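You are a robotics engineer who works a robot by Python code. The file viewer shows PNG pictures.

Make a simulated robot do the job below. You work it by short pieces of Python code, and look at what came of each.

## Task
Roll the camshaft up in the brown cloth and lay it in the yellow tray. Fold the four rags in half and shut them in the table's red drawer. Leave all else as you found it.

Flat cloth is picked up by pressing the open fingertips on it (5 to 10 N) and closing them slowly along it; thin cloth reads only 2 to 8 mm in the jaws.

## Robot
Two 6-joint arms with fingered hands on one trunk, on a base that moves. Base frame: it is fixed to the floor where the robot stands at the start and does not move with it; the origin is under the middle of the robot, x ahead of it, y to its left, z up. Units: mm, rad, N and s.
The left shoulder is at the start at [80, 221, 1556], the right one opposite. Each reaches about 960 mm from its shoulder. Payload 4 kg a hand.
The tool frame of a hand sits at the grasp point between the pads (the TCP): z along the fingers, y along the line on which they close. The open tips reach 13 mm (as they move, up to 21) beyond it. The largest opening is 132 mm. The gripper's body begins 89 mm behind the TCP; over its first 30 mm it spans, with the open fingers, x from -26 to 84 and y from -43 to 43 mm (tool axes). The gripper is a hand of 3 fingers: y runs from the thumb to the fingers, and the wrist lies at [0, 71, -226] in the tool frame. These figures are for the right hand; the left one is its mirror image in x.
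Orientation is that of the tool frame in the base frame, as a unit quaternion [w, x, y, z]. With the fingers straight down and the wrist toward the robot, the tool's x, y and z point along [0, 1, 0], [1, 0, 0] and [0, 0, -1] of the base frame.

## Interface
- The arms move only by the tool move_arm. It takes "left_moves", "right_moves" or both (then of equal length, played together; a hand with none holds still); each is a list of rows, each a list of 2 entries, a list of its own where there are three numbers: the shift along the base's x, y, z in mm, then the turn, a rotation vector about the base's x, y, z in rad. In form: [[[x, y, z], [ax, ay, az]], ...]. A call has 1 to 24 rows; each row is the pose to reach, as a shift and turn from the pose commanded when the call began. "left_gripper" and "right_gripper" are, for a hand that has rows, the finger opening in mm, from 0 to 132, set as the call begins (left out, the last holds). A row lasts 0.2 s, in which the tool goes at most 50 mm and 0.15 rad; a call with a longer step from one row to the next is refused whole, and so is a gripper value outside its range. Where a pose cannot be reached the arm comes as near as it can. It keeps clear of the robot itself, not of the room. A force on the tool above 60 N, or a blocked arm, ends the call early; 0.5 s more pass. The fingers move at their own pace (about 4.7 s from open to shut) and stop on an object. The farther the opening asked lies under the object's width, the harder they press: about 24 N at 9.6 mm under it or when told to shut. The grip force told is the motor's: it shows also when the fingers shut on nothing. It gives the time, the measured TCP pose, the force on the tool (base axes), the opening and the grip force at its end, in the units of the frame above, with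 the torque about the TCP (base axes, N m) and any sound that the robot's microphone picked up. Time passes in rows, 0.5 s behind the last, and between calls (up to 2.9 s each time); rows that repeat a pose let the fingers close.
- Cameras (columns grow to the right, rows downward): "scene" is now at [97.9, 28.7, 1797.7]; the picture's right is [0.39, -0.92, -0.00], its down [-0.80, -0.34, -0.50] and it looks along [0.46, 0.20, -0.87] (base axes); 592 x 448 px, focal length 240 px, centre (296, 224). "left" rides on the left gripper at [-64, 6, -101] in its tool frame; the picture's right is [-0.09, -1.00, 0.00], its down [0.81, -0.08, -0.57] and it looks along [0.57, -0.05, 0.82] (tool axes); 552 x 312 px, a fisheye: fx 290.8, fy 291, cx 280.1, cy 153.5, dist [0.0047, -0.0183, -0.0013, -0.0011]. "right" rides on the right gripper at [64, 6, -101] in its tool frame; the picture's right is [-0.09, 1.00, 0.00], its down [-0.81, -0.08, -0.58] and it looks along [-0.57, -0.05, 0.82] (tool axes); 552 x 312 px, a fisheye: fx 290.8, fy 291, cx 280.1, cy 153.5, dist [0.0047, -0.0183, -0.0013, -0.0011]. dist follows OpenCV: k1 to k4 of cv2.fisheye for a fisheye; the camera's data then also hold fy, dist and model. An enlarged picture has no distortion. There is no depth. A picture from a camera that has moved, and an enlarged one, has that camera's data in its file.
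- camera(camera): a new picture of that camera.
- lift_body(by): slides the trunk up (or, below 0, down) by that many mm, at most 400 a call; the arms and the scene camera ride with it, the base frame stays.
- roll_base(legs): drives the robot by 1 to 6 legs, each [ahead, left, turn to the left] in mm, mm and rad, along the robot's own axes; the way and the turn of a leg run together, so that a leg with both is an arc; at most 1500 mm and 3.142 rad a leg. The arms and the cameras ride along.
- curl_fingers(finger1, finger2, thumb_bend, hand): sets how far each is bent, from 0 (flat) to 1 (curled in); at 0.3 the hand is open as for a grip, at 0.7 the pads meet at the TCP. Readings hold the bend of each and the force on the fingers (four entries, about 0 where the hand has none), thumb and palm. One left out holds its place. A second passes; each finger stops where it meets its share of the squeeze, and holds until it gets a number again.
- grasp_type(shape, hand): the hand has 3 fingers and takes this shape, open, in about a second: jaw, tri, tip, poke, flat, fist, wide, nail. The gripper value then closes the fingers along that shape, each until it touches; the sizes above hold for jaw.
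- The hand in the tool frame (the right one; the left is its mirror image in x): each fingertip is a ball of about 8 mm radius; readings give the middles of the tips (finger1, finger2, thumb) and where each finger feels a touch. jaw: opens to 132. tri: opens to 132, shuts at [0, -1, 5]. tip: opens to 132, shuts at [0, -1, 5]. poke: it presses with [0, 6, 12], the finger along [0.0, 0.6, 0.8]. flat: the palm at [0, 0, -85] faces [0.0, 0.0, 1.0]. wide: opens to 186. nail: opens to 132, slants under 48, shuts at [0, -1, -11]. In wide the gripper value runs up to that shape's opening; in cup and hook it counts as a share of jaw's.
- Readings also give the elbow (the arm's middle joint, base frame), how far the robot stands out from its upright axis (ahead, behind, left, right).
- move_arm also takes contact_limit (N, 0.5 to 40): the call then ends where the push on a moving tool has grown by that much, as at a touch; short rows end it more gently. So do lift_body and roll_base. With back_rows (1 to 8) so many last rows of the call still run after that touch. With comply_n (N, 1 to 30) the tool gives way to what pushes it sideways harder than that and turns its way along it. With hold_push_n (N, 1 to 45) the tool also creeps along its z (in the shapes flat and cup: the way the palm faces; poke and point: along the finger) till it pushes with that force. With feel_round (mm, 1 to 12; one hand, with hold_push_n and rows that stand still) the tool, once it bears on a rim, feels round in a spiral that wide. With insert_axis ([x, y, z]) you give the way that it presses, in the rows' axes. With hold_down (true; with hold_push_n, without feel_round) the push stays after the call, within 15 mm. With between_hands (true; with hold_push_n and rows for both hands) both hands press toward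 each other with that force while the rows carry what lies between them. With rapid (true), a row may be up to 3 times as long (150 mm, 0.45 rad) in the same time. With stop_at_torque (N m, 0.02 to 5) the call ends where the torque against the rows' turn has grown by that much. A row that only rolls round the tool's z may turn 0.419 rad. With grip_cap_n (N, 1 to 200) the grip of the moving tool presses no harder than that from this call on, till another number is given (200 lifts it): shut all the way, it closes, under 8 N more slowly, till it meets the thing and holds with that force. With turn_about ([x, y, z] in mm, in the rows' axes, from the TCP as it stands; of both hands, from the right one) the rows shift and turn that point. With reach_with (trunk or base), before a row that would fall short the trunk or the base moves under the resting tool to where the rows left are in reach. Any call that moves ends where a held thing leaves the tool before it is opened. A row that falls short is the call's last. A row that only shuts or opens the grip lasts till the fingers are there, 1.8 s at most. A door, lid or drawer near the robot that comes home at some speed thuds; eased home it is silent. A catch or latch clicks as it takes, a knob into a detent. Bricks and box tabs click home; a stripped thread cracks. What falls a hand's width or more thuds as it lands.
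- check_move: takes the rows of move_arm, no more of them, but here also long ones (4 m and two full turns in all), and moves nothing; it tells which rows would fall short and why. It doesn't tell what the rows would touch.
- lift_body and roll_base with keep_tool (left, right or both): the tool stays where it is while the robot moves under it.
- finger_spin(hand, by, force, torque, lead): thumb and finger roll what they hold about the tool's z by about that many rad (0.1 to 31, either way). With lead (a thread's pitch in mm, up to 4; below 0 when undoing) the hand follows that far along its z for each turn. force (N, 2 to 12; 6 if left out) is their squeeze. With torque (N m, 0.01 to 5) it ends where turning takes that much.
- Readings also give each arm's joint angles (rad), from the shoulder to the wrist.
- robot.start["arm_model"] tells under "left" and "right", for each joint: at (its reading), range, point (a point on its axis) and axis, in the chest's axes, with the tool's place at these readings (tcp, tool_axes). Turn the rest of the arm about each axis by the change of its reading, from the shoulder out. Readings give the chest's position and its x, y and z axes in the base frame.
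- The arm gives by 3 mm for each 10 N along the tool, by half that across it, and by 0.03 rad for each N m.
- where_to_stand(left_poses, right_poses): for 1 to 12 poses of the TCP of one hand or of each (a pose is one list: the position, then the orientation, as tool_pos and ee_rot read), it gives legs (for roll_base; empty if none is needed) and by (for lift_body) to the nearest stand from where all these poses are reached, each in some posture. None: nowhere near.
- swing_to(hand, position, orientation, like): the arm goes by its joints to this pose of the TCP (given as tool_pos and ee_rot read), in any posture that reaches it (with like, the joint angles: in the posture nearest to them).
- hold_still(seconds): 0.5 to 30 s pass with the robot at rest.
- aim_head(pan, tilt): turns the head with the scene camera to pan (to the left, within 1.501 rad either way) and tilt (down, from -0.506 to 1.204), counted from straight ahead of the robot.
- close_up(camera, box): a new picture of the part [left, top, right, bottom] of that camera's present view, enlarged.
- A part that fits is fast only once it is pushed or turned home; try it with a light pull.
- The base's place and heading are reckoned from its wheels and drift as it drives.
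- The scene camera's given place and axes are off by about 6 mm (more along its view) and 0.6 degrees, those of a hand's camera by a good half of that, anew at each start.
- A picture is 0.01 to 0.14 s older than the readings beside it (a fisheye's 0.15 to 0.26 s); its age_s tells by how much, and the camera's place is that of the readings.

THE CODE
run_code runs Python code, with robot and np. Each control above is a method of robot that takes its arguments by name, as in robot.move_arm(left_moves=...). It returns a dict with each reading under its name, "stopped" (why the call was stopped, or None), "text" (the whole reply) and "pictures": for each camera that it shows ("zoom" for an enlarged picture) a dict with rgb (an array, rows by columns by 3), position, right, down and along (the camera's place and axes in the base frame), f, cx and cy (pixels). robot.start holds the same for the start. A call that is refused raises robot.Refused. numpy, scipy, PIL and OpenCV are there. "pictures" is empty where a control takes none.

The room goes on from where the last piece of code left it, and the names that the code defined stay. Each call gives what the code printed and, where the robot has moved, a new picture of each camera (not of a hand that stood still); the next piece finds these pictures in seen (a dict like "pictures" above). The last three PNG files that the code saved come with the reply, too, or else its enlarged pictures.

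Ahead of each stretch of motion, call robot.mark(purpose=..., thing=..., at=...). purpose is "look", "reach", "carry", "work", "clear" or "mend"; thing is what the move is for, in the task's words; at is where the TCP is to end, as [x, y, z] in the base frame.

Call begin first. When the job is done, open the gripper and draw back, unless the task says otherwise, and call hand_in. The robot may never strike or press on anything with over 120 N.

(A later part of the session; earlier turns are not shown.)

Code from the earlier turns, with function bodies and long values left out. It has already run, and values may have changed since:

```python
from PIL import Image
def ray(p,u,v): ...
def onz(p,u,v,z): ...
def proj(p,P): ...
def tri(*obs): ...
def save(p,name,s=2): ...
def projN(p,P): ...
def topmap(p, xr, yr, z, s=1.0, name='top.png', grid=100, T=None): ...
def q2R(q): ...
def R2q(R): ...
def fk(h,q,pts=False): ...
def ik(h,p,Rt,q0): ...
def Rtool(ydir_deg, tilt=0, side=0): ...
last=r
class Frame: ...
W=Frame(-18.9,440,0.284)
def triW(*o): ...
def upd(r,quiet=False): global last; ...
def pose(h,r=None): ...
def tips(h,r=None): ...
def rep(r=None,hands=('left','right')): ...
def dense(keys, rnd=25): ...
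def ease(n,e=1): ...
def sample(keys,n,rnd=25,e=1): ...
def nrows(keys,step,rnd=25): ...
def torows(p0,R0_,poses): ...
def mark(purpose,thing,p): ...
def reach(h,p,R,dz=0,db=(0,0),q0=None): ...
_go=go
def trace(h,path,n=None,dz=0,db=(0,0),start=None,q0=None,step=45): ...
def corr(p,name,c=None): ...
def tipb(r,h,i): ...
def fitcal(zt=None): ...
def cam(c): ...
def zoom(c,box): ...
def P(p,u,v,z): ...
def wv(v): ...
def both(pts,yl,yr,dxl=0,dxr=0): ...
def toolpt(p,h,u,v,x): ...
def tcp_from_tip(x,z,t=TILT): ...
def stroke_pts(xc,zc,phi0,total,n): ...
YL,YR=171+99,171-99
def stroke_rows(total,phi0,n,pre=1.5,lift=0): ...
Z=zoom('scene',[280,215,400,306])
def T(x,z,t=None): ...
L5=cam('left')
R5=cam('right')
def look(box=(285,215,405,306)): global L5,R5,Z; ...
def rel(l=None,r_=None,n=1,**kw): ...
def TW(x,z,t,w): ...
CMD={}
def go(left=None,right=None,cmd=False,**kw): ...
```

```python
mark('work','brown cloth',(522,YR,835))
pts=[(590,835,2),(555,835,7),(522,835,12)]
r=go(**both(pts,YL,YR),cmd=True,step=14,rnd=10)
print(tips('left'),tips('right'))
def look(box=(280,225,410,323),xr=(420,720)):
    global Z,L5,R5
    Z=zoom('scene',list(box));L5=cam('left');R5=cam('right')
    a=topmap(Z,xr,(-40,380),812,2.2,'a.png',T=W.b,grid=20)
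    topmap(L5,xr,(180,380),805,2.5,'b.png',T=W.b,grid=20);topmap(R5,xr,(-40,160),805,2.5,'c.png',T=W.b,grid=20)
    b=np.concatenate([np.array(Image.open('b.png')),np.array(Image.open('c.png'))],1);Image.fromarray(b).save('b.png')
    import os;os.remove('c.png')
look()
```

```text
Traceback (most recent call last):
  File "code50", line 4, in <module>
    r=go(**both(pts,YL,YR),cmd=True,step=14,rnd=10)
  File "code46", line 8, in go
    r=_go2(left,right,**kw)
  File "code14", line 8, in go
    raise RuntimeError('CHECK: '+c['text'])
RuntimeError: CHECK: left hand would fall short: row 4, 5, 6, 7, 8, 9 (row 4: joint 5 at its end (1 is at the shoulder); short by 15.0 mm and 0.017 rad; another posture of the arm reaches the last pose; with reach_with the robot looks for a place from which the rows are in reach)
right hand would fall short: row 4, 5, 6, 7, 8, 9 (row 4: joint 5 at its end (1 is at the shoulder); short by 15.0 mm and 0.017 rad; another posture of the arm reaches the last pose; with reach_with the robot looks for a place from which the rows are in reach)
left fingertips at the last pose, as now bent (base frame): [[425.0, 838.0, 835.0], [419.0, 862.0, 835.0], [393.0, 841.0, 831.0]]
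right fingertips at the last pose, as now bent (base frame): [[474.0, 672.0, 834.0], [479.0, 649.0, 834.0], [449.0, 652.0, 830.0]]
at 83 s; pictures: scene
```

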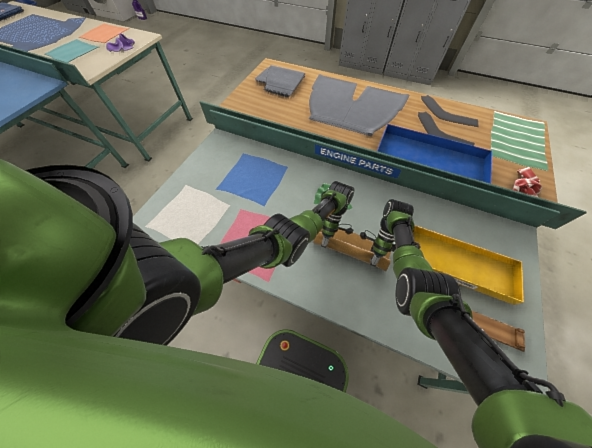

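```python
rep(last); print(CMD)
for z in (816,835,865):
    for x in (640,620,600,580,560,540,520,480):
        ok=[t for t in range(-8,40,2) if reach('right',(x,YR if z==835 else 33,z),Rtool(0,t))[1]<0.3 and reach('right',(x,YR if z==835 else 33,z),Rtool(0,t))[0][4]>-1.97]
        print(z,x,ok[:1])
```

```text
t 82.1 stopped None chest z 1496.1
  left [640.7 268.8 842.1] z [-0. -0. -1.] y [ 1. -0. -0.] F [-5.3  0.2 22.8] w 23.1 gf 15.8 ff [0.0, 0.1, 0.0, 0.0, 0.2, 0.0]
  right [640.5  72.7 840.3] z [-0. -0. -1.] y [ 1. -0. -0.] F [-4.5 -0.4 15.3] w 22.4 gf 8.7 ff [0.1, 0.0, 0.1, 0.0, 0.9, 0.1]
  > left joints allow a turn about the tool's z of: [3.316, -2.793]
  > right joints allow a turn about the tool's z of: [2.793, -3.316]
{'left': (array([640., 270., 833.]), array([[ 0.,  1.,  0.],
       [ 1.,  0.,  0.],
       [ 0.,  0., -1.]])), 'right': (array([640.,  72., 833.]), array([[ 0.,  1.,  0.],
       [ 1.,  0.,  0.],
       [ 0.,  0., -1.]]))}
816 640 [0]
816 620 [-4]
816 600 [-8]
816 580 [8]
816 560 [10]
816 540 [12]
816 520 [12]
816 480 [12]
835 640 [-2]
835 620 [-6]
835 600 [10]
835 580 [12]
835 560 [14]
835 540 [14]
835 520 [14]
835 480 [14]
865 640 [16]
865 620 [18]
865 600 [20]
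865 580 [20]
865 560 [20]
865 540 [20]
865 520 [22]
865 480 [20]
at 83 s; pictures: none, as the robot has not moved
```

```python
def look(box=(280,220,410,318),xr=(460,760)):
    global Z,L5,R5
    Z=zoom('scene',list(box));L5=cam('left');R5=cam('right')
    topmap(Z,xr,(-40,380),812,2.2,'a.png',T=W.b,grid=20)
    topmap(L5,xr,(180,380),803,2.5,'b.png',T=W.b,grid=20);b1=np.array(Image.open('b.png'))
    topmap(R5,xr,(-40,160),803,2.5,'b.png',T=W.b,grid=20);b2=np.array(Image.open('b.png'))
    Image.fromarray(np.concatenate([b1,b2],1)).save('b.png')
mark('work','brown cloth',(562,YR,830))
r=go(**both([(622,831,7),(595,829.5,13),(562,829.5,16)],YL,YR),cmd=True,step=15,rnd=10,lg=29,rg=29)
print(tips('left'),tips('right'));look()
```

```text
t 85.6 stopped None chest z 1496.0
  left [563.7 269.5 832.9] z [ 0.29 -0.   -0.96] y [ 0.96 -0.    0.29] F [2.1 0.4 4.6] w 30.6 gf 3.2 ff [0.2, 0.1, 0.1, 0.0, 0.2, 0.0]
  right [563.2  72.6 831.8] z [ 0.28 -0.   -0.96] y [ 0.96 -0.    0.28] F [1.8 0.2 3.5] w 31.7 gf 4.8 ff [0.0, 0.3, 0.0, 0.0, 0.3, 0.1]
  > left joints allow a turn about the tool's z of: [3.316, -2.618]
  > right joints allow a turn about the tool's z of: [2.618, -3.316]
[[587.078 257.045 834.559]
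 [588.181 281.745 835.064]
 [543.81  269.447 822.187]] [[588.989  83.679 834.248]
 [587.641  59.885 833.497]
 [542.226  72.791 821.557]]
at 86 s; pictures: scene, right, left, a.png, b.png
```

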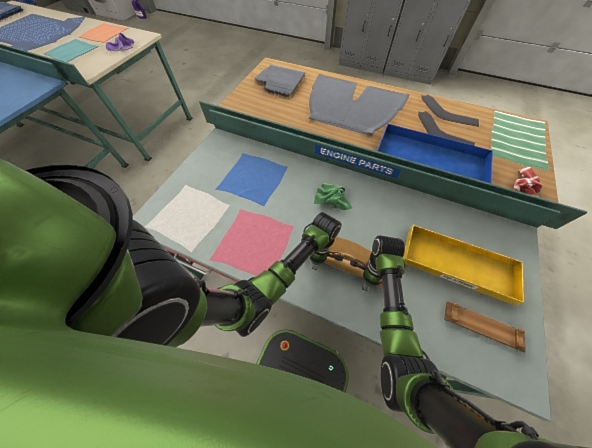

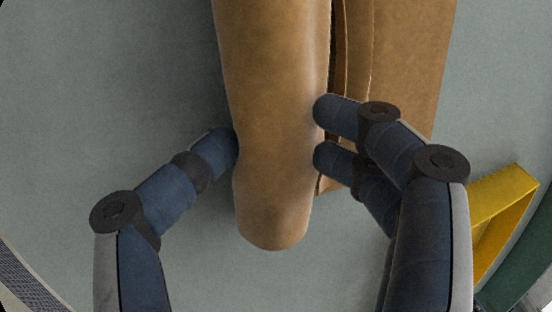

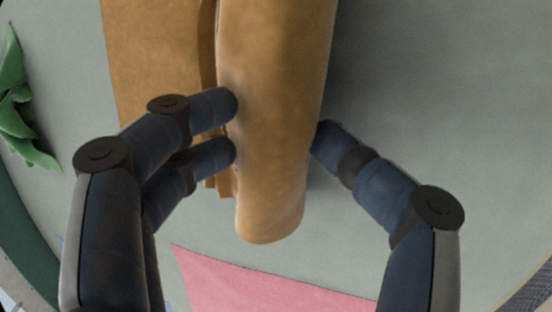

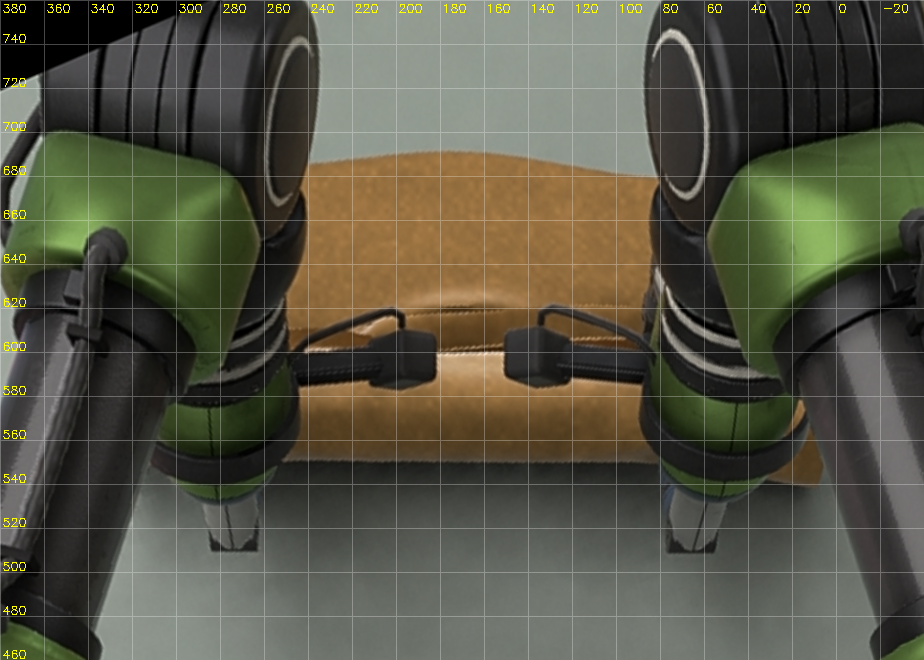

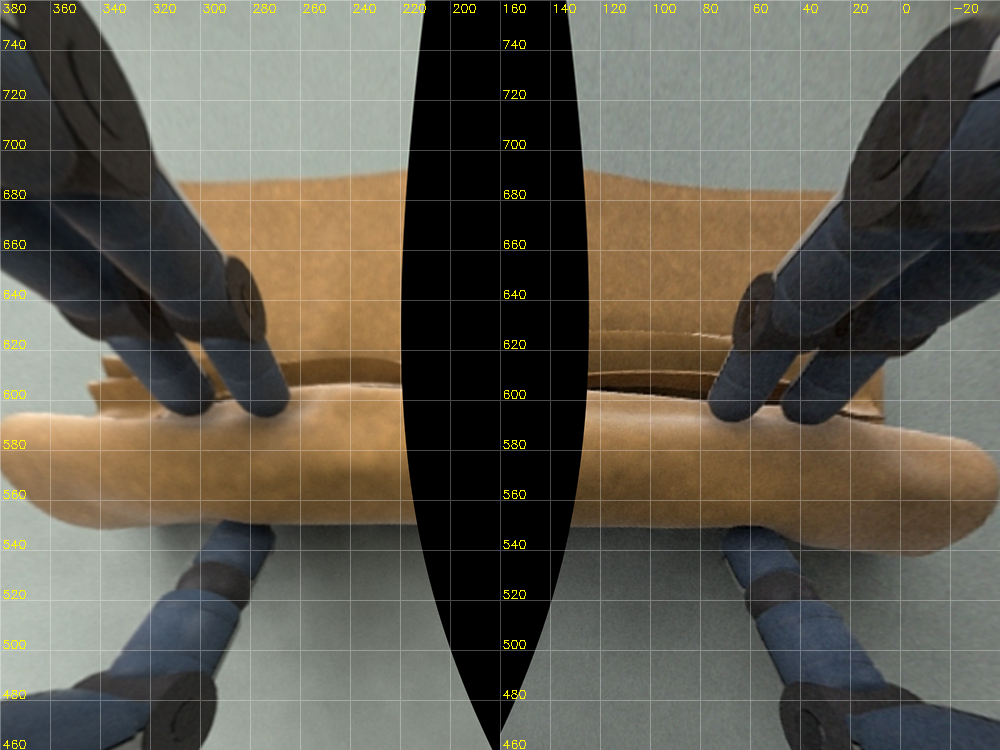

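```python
r=go(**both([(541,829.5,16)],YL,YR),cmd=True,n=2,e=0,quiet=True)
mark('reach','brown cloth',(636,32,816))
r=go(**both([(541,832,16)],YL,YR),cmd=True,n=1,hold=1,lg=40,rg=40,quiet=True)
pl=[((540,272,868),Rtool(0,23)),((590,295,868),Rtool(0,23)),((630,308,845),Rtool(0,14)),((636,308,834),Rtool(0,3))]
pr=[((540,70,868),Rtool(0,23)),((590,45,868),Rtool(0,23)),((630,33,845),Rtool(0,14)),((636,33,834),Rtool(0,3))]
r=go(left=pl,right=pr,cmd=True,step=28,rnd=12,lg=34,rg=34)
print(tips('left'),tips('right'));look()
```

```text
t 90.0 stopped None chest z 1495.9
  left [635.9 307.8 834.1] z [ 0.05 -0.   -1.  ] y [ 1.   -0.    0.05] F [-0.3  0.2  0.1] w 35.0 gf 0.2 ff [0.0, 0.0, 0.0, 0.0, 0.0, 0.1]
  right [636.3  32.9 833.8] z [ 0.05 -0.   -1.  ] y [ 1.   -0.    0.05] F [ 0.2  0.1 -0.1] w 35.0 gf 0.1 ff [0.0, 0.1, 0.0, 0.0, 0.0, 0.0]
  > left joints allow a turn about the tool's z of: [3.142, -2.793]
  > right joints allow a turn about the tool's z of: [2.793, -3.142]
[[661.035 295.396 830.551]
 [661.471 319.496 830.496]
 [610.398 307.965 828.354]] [[661.329  44.279 830.404]
 [661.224  20.777 829.865]
 [610.227  33.45  828.898]]
at 90 s; pictures: scene, right, left, a.png, b.png
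```

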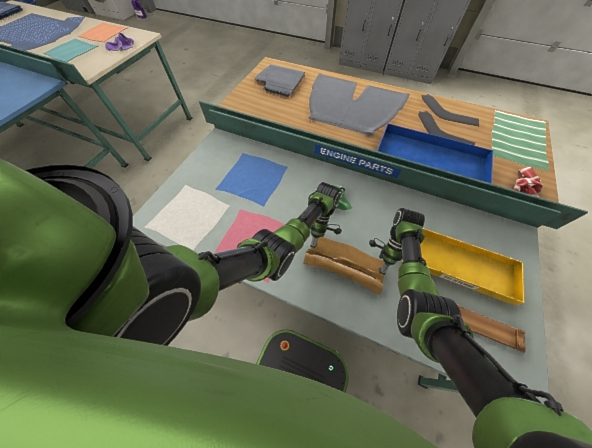

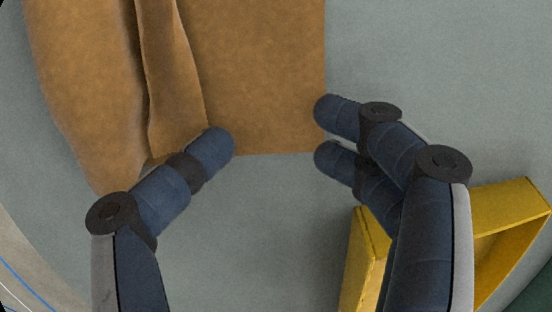

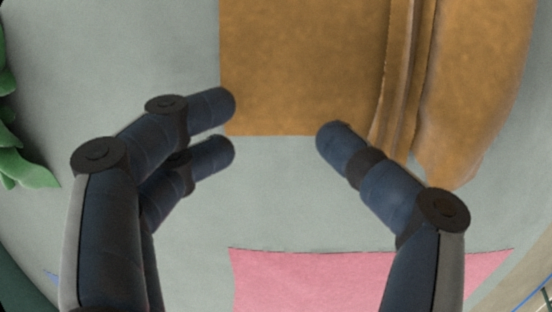

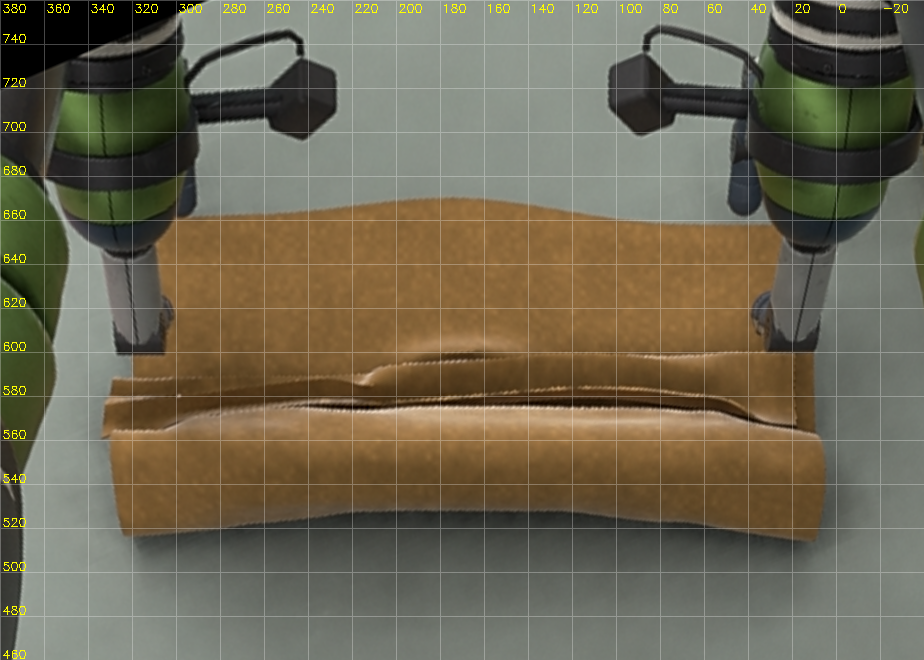

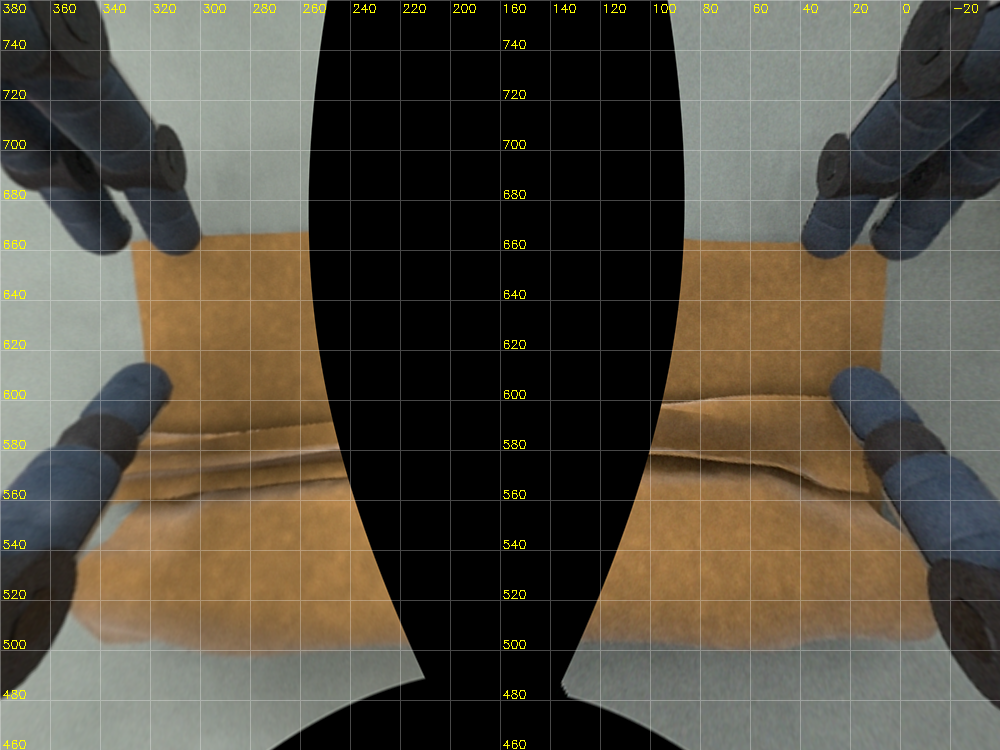

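```python
mark('work','brown cloth',(620,30,815))
r=go(left=[((632,309,820),Rtool(0,2))],right=[((634,30,820),Rtool(0,2))],cmd=True,n=2,e=0,quiet=True)
rows=[[[0,0,-4.5],[0,0,0]]]*3
r=upd(robot.move_arm(left_moves=rows,right_moves=rows,hold_push_n=7))
```

```text
t 92.2 stopped None chest z 1496.1
  left [632.6 308.8 815.3] z [ 0.03  0.   -1.  ] y [ 1.   -0.    0.03] F [-1.1  0.1 10.4] w 35.2 gf 0.1 ff [0.0, 0.1, 0.1, 0.0, 0.0, 0.0]
  right [634.7  30.6 814.8] z [ 0.03 -0.   -1.  ] y [ 1.   -0.    0.03] F [-0.8  0.7  6.3] w 35.0 gf 0.0 ff [0.0, 0.1, 0.0, 0.0, 0.0, 0.0]
  > left joints allow a turn about the tool's z of: [3.142, -2.793]
  > right joints allow a turn about the tool's z of: [2.793, -3.142]
at 92 s; pictures: scene, right, left
```

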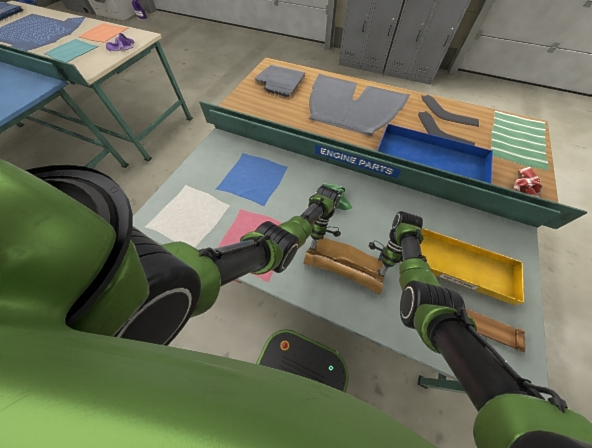

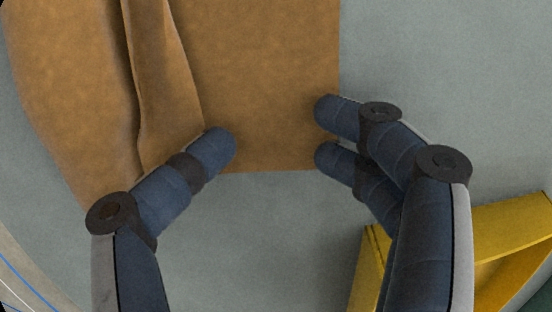

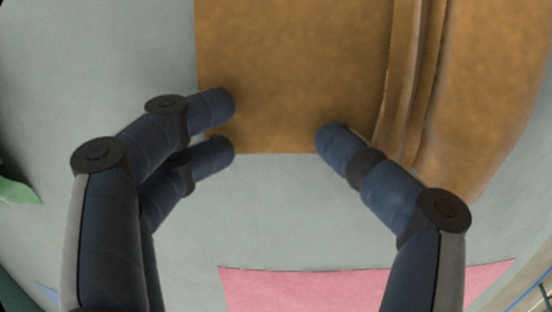

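```python
rows=[[wv([-min(i+1,6)*2.4,0,0]),[0,0,0]] for i in range(8)]
r=upd(robot.move_arm(left_moves=rows,right_moves=rows,left_gripper=0,right_gripper=0,hold_push_n=7))
print(tips('left'),tips('right'))
Image.fromarray(np.concatenate([zoom('left',[170,20,400,230])['rgb'],zoom('right',[160,20,390,230])['rgb']],1)).save('a.png')
```

```text
t 94.5 stopped None chest z 1496.0
  left [619.3 308.2 815.7] z [ 0.04 -0.   -1.  ] y [ 1.   -0.    0.04] F [-0.9 -1.   7.4] w 0.0 gf 23.8 ff [0.0, 0.0, 0.0, 0.0, 0.0, 0.1]
  right [621.8  31.  814.9] z [ 0.04 -0.   -1.  ] y [ 1.   -0.    0.04] F [1.4 0.7 8.4] w 0.0 gf 24.2 ff [0.0, 0.0, 0.0, 0.0, 0.7, 0.0]
  > left joints allow a turn about the tool's z of: [3.142, -2.793]
  > right joints allow a turn about the tool's z of: [2.793, -3.142]
[[622.043 296.322 811.217]
 [622.871 320.422 810.62 ]
 [612.03  307.925 811.419]] [[626.199  43.698 810.75 ]
 [626.853  19.695 810.105]
 [612.331  30.74  811.234]]
at 95 s; pictures: scene, right, left, a.png
```

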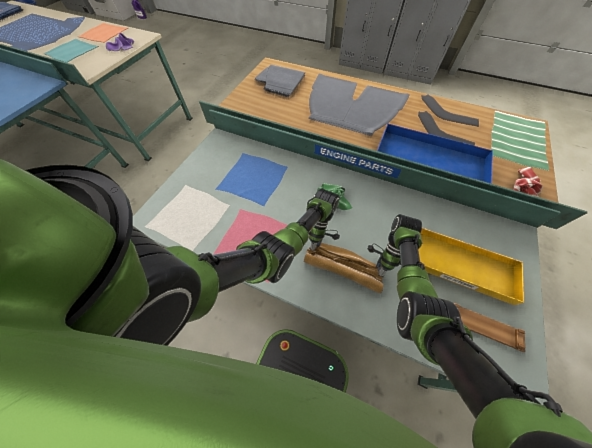

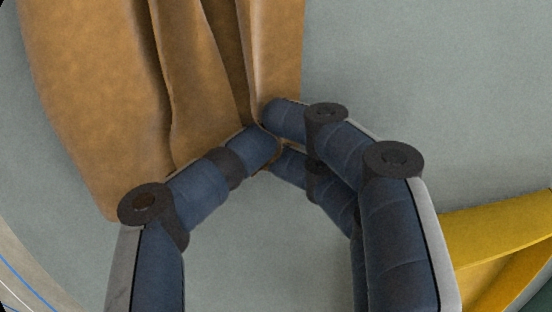

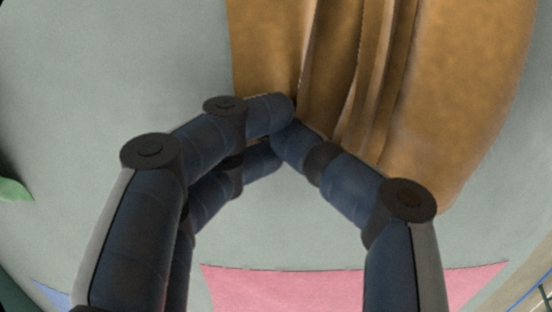

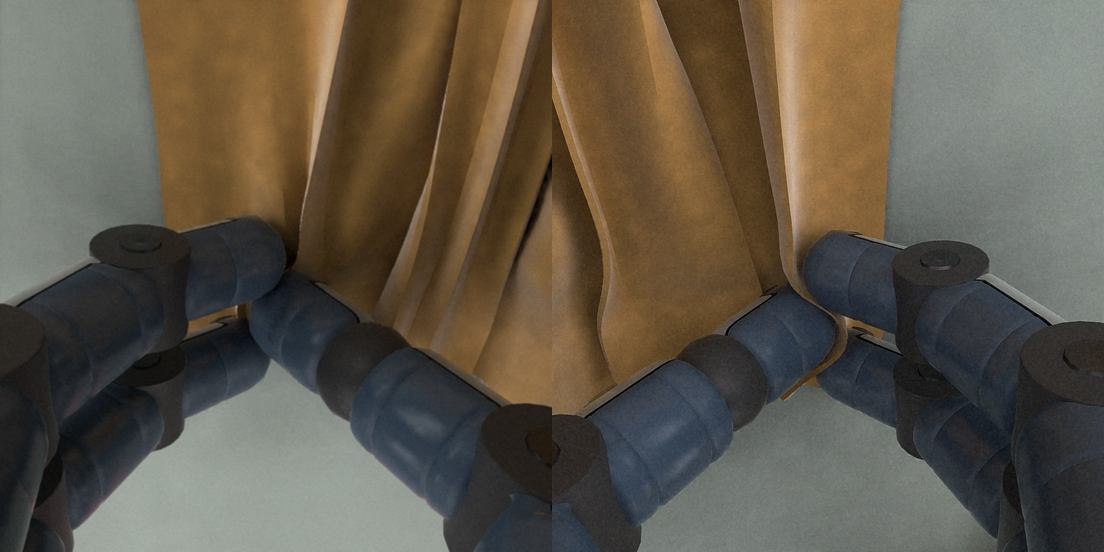

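```python
mark('work','brown cloth',(490,30,835))
r=go(left=[((616,308.5,833),Rtool(0,7))],right=[((618,31,833),Rtool(0,7))],n=3,e=0)
Image.fromarray(np.concatenate([zoom('left',[170,20,400,230])['rgb'],zoom('right',[160,20,390,230])['rgb']],1)).save('a.png')
Z=zoom('scene',[285,225,405,316]);Image.fromarray(Z['rgb']).save('b.png')
```

```text
t 96.1 stopped None chest z 1495.9
  left [614.7 309.  829.6] z [ 0.12 -0.   -0.99] y [0.99 0.   0.12] F [ 0.  -0.2 -0.1] w 0.0 gf 23.9 ff [0.0, 0.0, 0.0, 0.0, 0.0, 0.0]
  right [616.3  30.6 829.7] z [ 0.12  0.   -0.99] y [ 0.99 -0.    0.12] F [ 0.4  1.2 -0.8] w 0.0 gf 23.8 ff [0.0, 0.0, 0.1, 0.1, 0.1, 0.0]
  > left joints allow a turn about the tool's z of: [3.142, -2.793]
  > right joints allow a turn about the tool's z of: [2.793, -3.142]
at 96 s; pictures: scene, right, left, a.png, b.png
```

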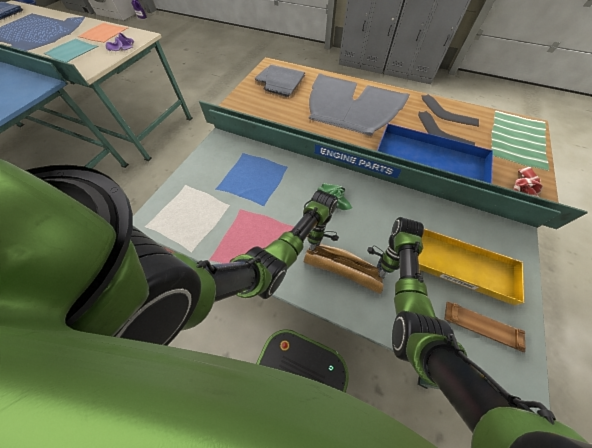

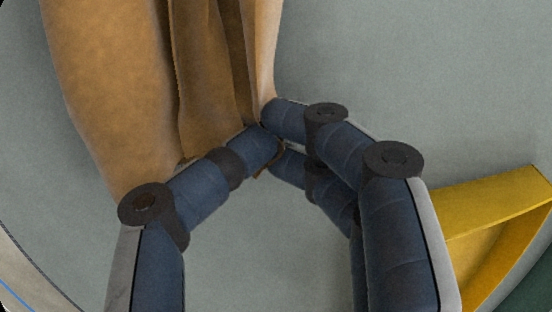

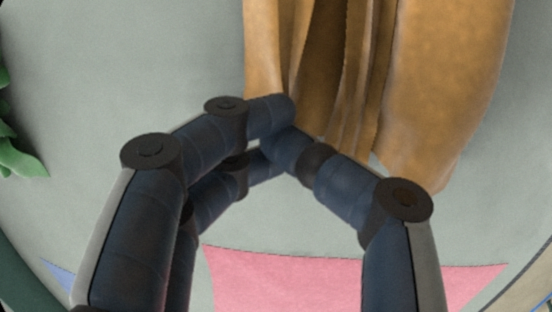

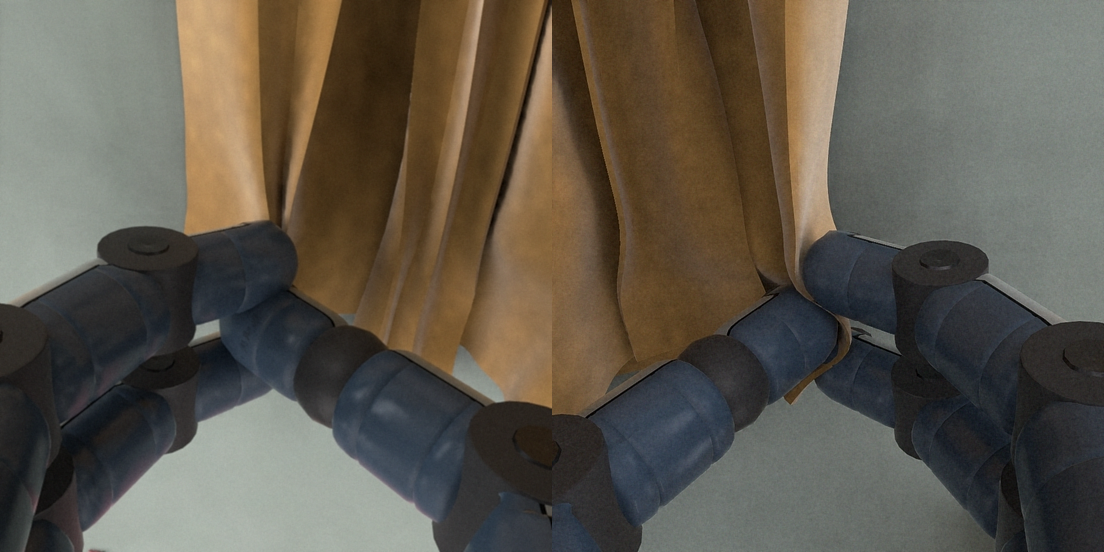

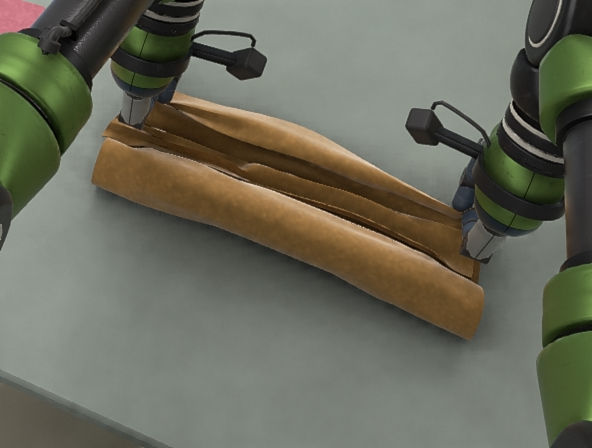

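```python
r=go(**both([(606,852,18),(580,866,22),(540,867,26)],308.5,31),step=14,rnd=14)
def zz(box=(280,225,400,316)):
    global Z
    Image.fromarray(np.concatenate([cam('left')['rgb'],cam('right')['rgb']],1)).save('a.png')
    Z=zoom('scene',list(box));Image.fromarray(Z['rgb']).save('b.png')
zz()
```

```text
t 98.9 stopped None chest z 1495.9
  left [540.4 309.  867.6] z [ 0.44  0.   -0.9 ] y [ 0.9  -0.    0.44] F [ 0.4  0.2 -0.3] w 0.0 gf 23.3 ff [0.1, 0.1, 0.0, 0.0, 0.1, 0.1]
  right [540.5  30.6 866.8] z [ 0.44 -0.   -0.9 ] y [0.9  0.   0.44] F [ 1.   1.5 -1.5] w 0.0 gf 24.6 ff [0.1, 0.0, 0.1, 0.0, 0.1, 0.1]
  > left joints allow a turn about the tool's z of: [3.142, -2.618]
  > right joints allow a turn about the tool's z of: [2.618, -3.142]
at 99 s; pictures: scene, right, left, a.png, b.png
```

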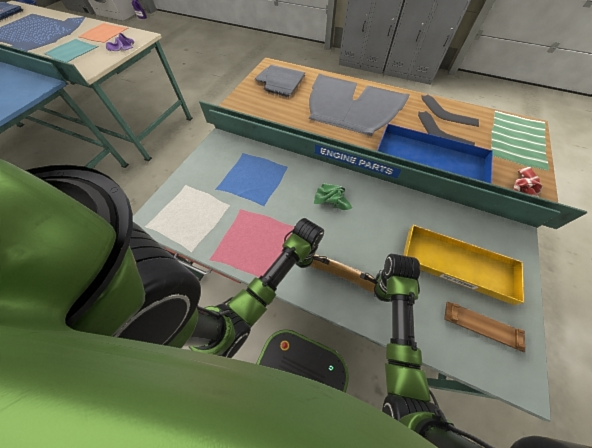

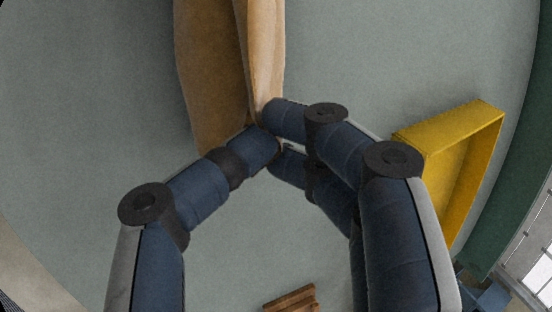

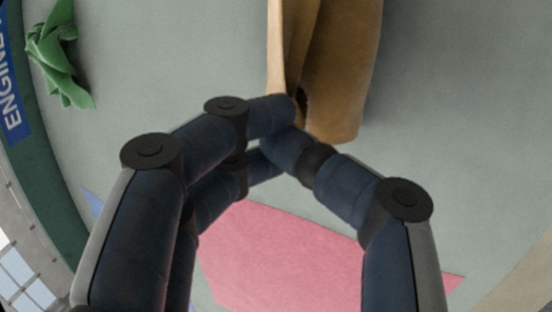

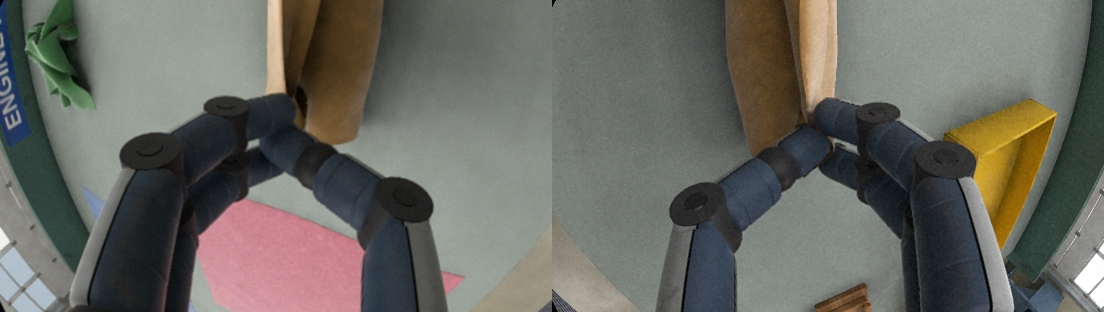

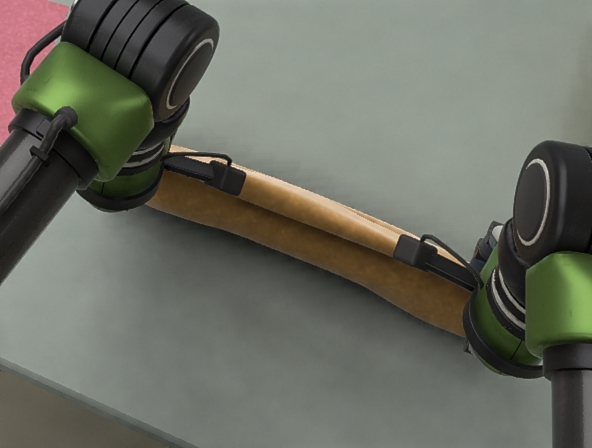

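```python
r=go(**both([(500,862,28),(478,846,30),(474,833,30)],308.5,31),cmd=True,step=14,rnd=14)
zz((280,235,400,326))
L5=cam('left');R5=cam('right')
topmap(L5,(420,600),(180,380),818,2.5,'c.png',T=W.b,grid=20);b1=np.array(Image.open('c.png'))
topmap(R5,(420,600),(-40,160),818,2.5,'c.png',T=W.b,grid=20);b2=np.array(Image.open('c.png'))
Image.fromarray(np.concatenate([b1,b2],1)).save('c.png')
```

```text
t 101.2 stopped None chest z 1495.9
  left [473.5 308.8 833.3] z [ 0.5   0.   -0.86] y [0.86 0.   0.5 ] F [-0.1  0.2  0.5] w 0.0 gf 3.1 ff [0.0, 0.0, 0.0, 0.0, 0.1, 0.1]
  right [473.6  31.2 832.9] z [ 0.5  -0.   -0.87] y [ 0.87 -0.    0.5 ] F [ 0.8  1.2 -1. ] w 0.0 gf 24.2 ff [0.0, 0.1, 0.0, 0.0, 0.0, 0.0]
  > left joints allow a turn about the tool's z of: [3.491, -2.443]
  > right joints allow a turn about the tool's z of: [2.443, -3.491]
at 102 s; pictures: scene, right, left, a.png, b.png, c.png
```

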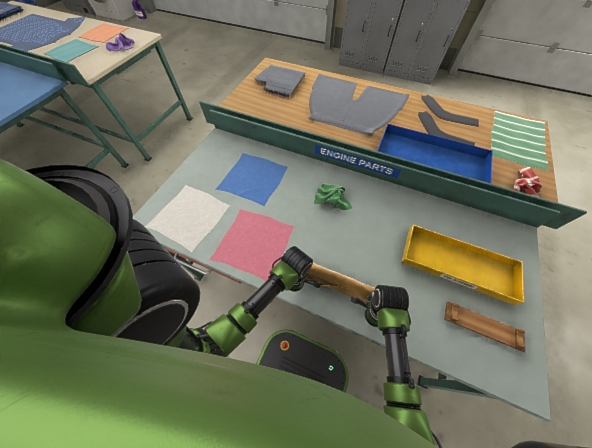

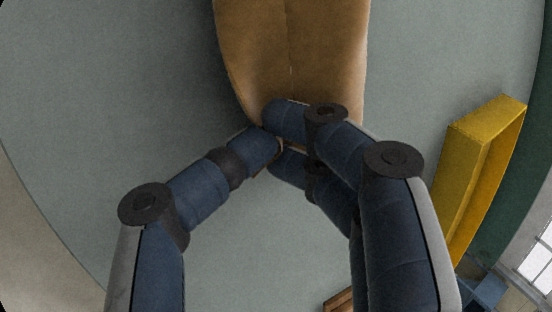

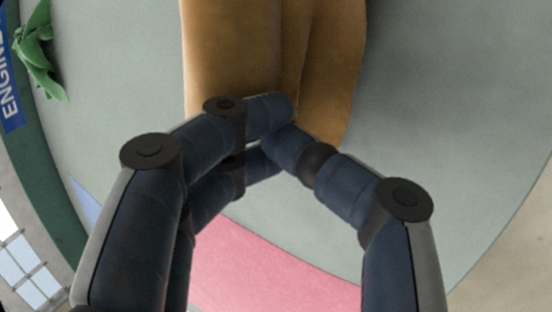

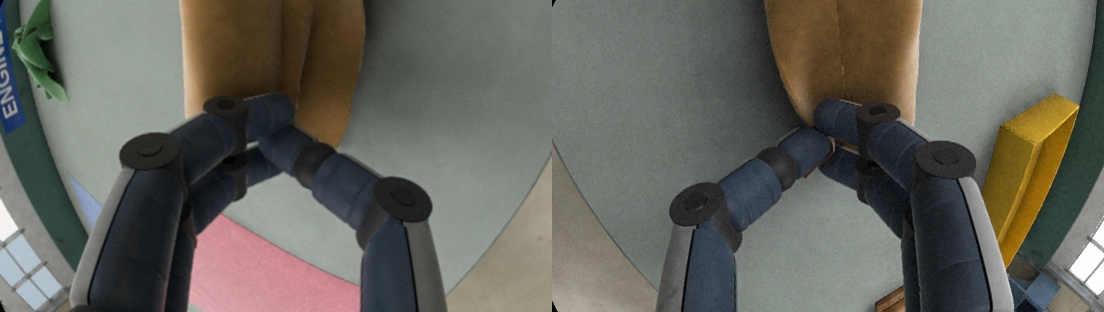

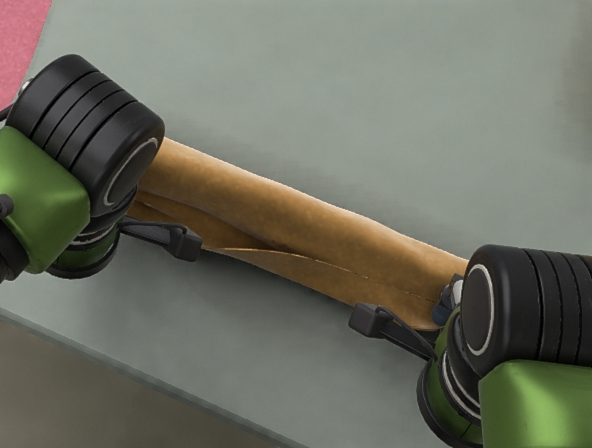

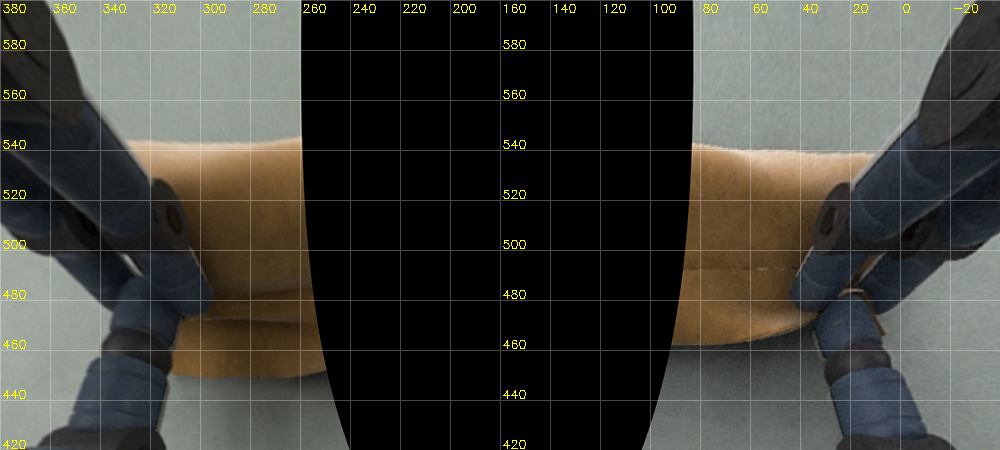

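```python
mark('clear','brown cloth',(470,20,880))
r=go(left=[((470,309,836),Rtool(0,30))],right=[((468,31,834),Rtool(0,30))],cmd=True,n=2,hold=2,e=0,lg=22,rg=22,quiet=True)
r=go(left=[((460,315,850),Rtool(0,28)),((465,345,885),Rtool(0,26))],right=[((448,31,838),Rtool(0,28)),((445,20,860),Rtool(0,27)),((465,-5,885),Rtool(0,26))],cmd=True,step=18,rnd=10)
zz((280,235,400,326))
topmap(Z,(400,620),(-40,380),815,2.4,'c.png',T=W.b,grid=20);
```

```text
t 104.6 stopped None chest z 1495.9
  left [464.9 345.2 885.6] z [ 0.44  0.   -0.9 ] y [ 0.9  -0.    0.44] F [-0.3 -0.2  0.1] w 21.3 gf 0.0 ff [0.0, 0.0, 0.1, 0.1, 0.0, 0.0]
  right [464.3  -5.2 885.4] z [ 0.44 -0.   -0.9 ] y [0.9  0.   0.44] F [-0.4  2.  -1.2] w 22.2 gf 0.0 ff [0.0, 0.0, 0.0, 0.0, 0.0, 0.1]
  > left joints allow a turn about the tool's z of: [3.142, -2.618]
  > right joints allow a turn about the tool's z of: [2.618, -3.142]
at 105 s; pictures: scene, right, left, a.png, b.png, c.png
```

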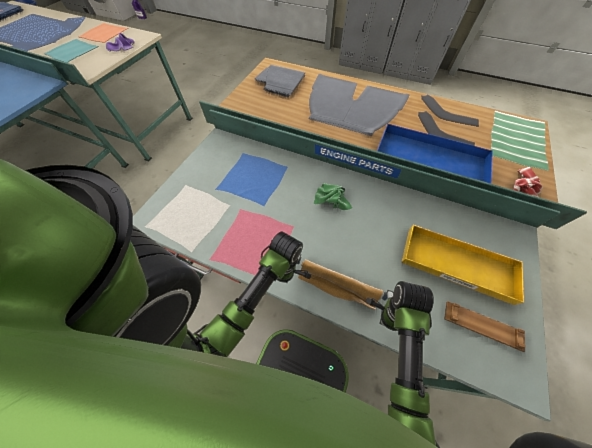

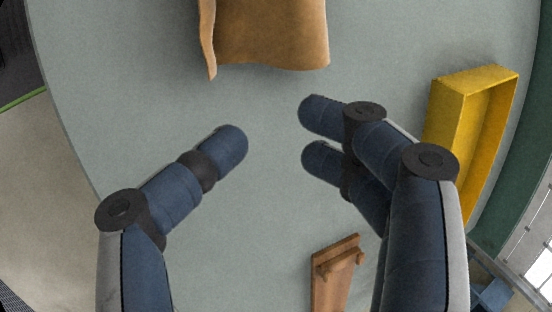

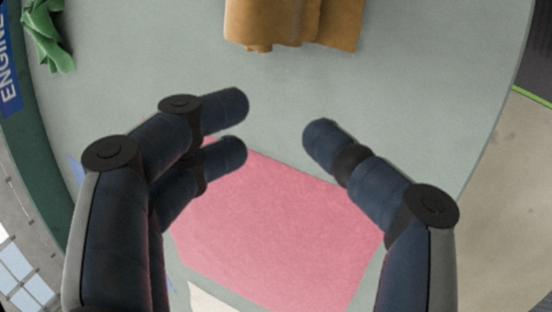

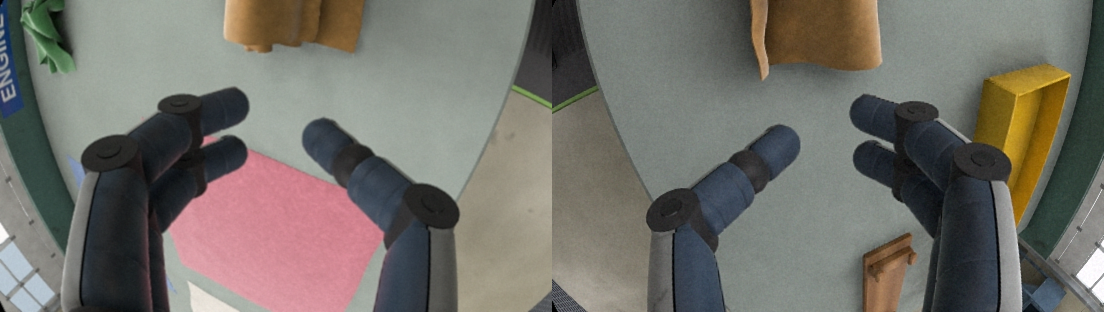

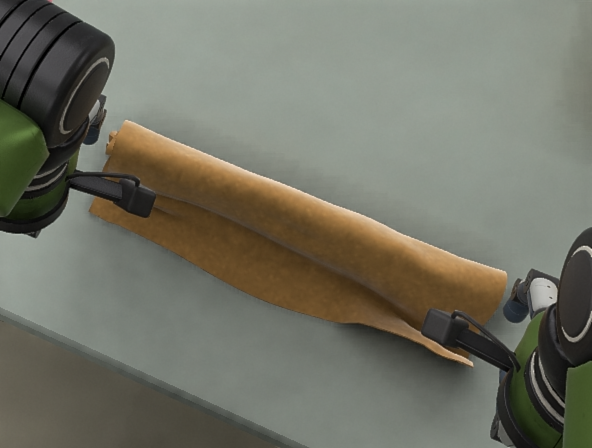

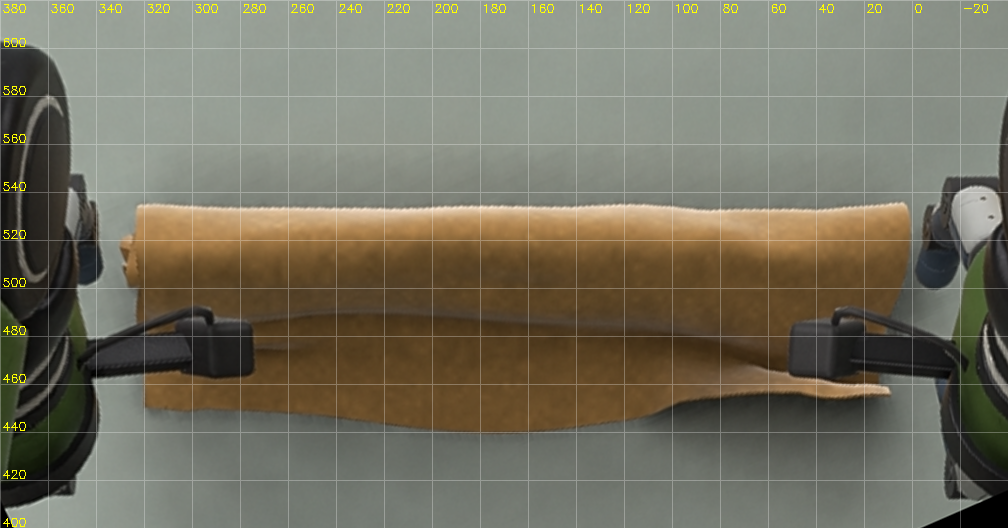

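```python
Zt=zoom('scene',[395,215,535,321]);Image.fromarray(Zt['rgb']).save('a.png')
topmap(Zt,(640,900),(-520,0),848,1.8,'b.png',T=W.b,grid=20);
for dz in (40,55,62,80):
    print(dz,[(z,t,reach('right',(511,80,z),Rtool(0,t),dz)) for z,t in ((815,1),(850,8),(905,16))])
for db in (60,80):
  for dz in (0,-20,-40):
    print(db,dz,[(z,t,reach('right',(772,80,z),Rtool(0,t),dz,db=(db,0))) for z,t in ((817,12),(817,18))],reach('right',(772,80,905),Rtool(0,16),dz+70,db=(db,0)))
for y in (88,92,96): _go(**both([(511,885,26)],172.5+y,172.5-y),check=True)
```

```text
40 [(815, 1, (array([-0.31,  0.21,  1.06,  0.2 , -1.93,  0.32]), np.float64(0.0))), (850, 8, (array([-0.33,  0.09,  1.35,  0.19, -1.97,  0.36]), np.float64(0.0))), (905, 16, (array([-0.36, -0.02,  1.64,  0.16, -2.01,  0.4 ]), np.float64(2.1)))]
55 [(815, 1, (array([-0.31,  0.24,  0.98,  0.2 , -1.87,  0.3 ]), np.float64(0.0))), (850, 8, (array([-0.33,  0.1 ,  1.29,  0.18, -1.92,  0.35]), np.float64(0.0))), (905, 16, (array([-0.35, -0.02,  1.6 ,  0.16, -1.97,  0.39]), np.float64(0.0)))]
62 [(815, 1, (array([-0.31,  0.25,  0.94,  0.2 , -1.84,  0.3 ]), np.float64(0.0))), (850, 8, (array([-0.33,  0.11,  1.26,  0.18, -1.9 ,  0.34]), np.float64(0.0))), (905, 16, (array([-0.35, -0.01,  1.57,  0.15, -1.95,  0.39]), np.float64(0.0)))]
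80 [(815, 1, (array([-0.31,  0.29,  0.82,  0.2 , -1.77,  0.28]), np.float64(0.0))), (850, 8, (array([-0.33,  0.13,  1.18,  0.18, -1.84,  0.33]), np.float64(0.0))), (905, 16, (array([-0.35, -0.01,  1.51,  0.15, -1.9 ,  0.38]), np.float64(0.0)))]
60 0 [(817, 12, (array([-0.22,  0.82,  0.21,  0.11, -1.49,  0.19]), np.float64(10.3))), (817, 18, (array([-0.23,  0.66,  0.5 ,  0.09, -1.54,  0.22]), np.float64(0.0)))] (array([-0.23,  0.65,  0.58,  0.09, -1.64,  0.22]), np.float64(0.0))
60 -20 [(817, 12, (array([-0.22,  0.84,  0.21,  0.11, -1.53,  0.2 ]), np.float64(0.3))), (817, 18, (array([-0.23,  0.6 ,  0.68,  0.09, -1.65,  0.23]), np.float64(0.0)))] (array([-0.23,  0.6 ,  0.73,  0.1 , -1.74,  0.23]), np.float64(0.0))
60 -40 [(817, 12, (array([-0.22,  0.7 ,  0.56,  0.11, -1.74,  0.22]), np.float64(0.0))), (817, 18, (array([-0.23,  0.56,  0.8 ,  0.09, -1.74,  0.24]), np.float64(0.0)))] (array([-0.23,  0.57,  0.84,  0.1 , -1.82,  0.24]), np.float64(0.0))
80 0 [(817, 12, (array([-0.23,  0.71,  0.4 ,  0.11, -1.59,  0.21]), np.float64(0.0))), (817, 18, (array([-0.24,  0.54,  0.71,  0.09, -1.63,  0.23]), np.float64(0.0)))] (array([-0.24,  0.55,  0.77,  0.1 , -1.72,  0.24]), np.float64(0.0))
80 -20 [(817, 12, (array([-0.23,  0.63,  0.62,  0.11, -1.73,  0.23]), np.float64(0.0))), (817, 18, (array([-0.24,  0.51,  0.84,  0.09, -1.72,  0.24]), np.float64(0.0)))] (array([-0.24,  0.52,  0.88,  0.1 , -1.8 ,  0.24]), np.float64(0.0))
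80 -40 [(817, 12, (array([-0.23,  0.59,  0.76,  0.11, -1.82,  0.24]), np.float64(0.0))), (817, 18, (array([-0.24,  0.48,  0.94,  0.09, -1.79,  0.25]), np.float64(0.0)))] (array([-0.24,  0.5 ,  0.97,  0.1 , -1.87,  0.25]), np.float64(0.0))
4 rows: every row is in reach
left fingertips at the last pose, as now bent (base frame): [[420.0, 827.0, 889.0], [413.0, 850.0, 889.0], [383.0, 829.0, 872.0]]
right fingertips at the last pose, as now bent (base frame): [[463.0, 681.0, 888.0], [470.0, 658.0, 888.0], [433.0, 660.0, 872.0]]
4 rows: every row is in reach
left fingertips at the last pose, as now bent (base frame): [[419.0, 831.0, 889.0], [412.0, 854.0, 889.0], [382.0, 833.0, 872.0]]
right fingertips at the last pose, as now bent (base frame): [[465.0, 678.0, 888.0], [471.0, 655.0, 888.0], [434.0, 656.0, 872.0]]
4 rows: every row is in reach
left fingertips at the last pose, as now bent (base frame): [[418.0, 835.0, 889.0], [411.0, 858.0, 889.0], [381.0, 837.0, 872.0]]
right fingertips at the last pose, as now bent (base frame): [[466.0, 674.0, 888.0], [472.0, 651.0, 888.0], [435.0, 652.0, 872.0]]
at 105 s; pictures: scene, a.png, b.png
```

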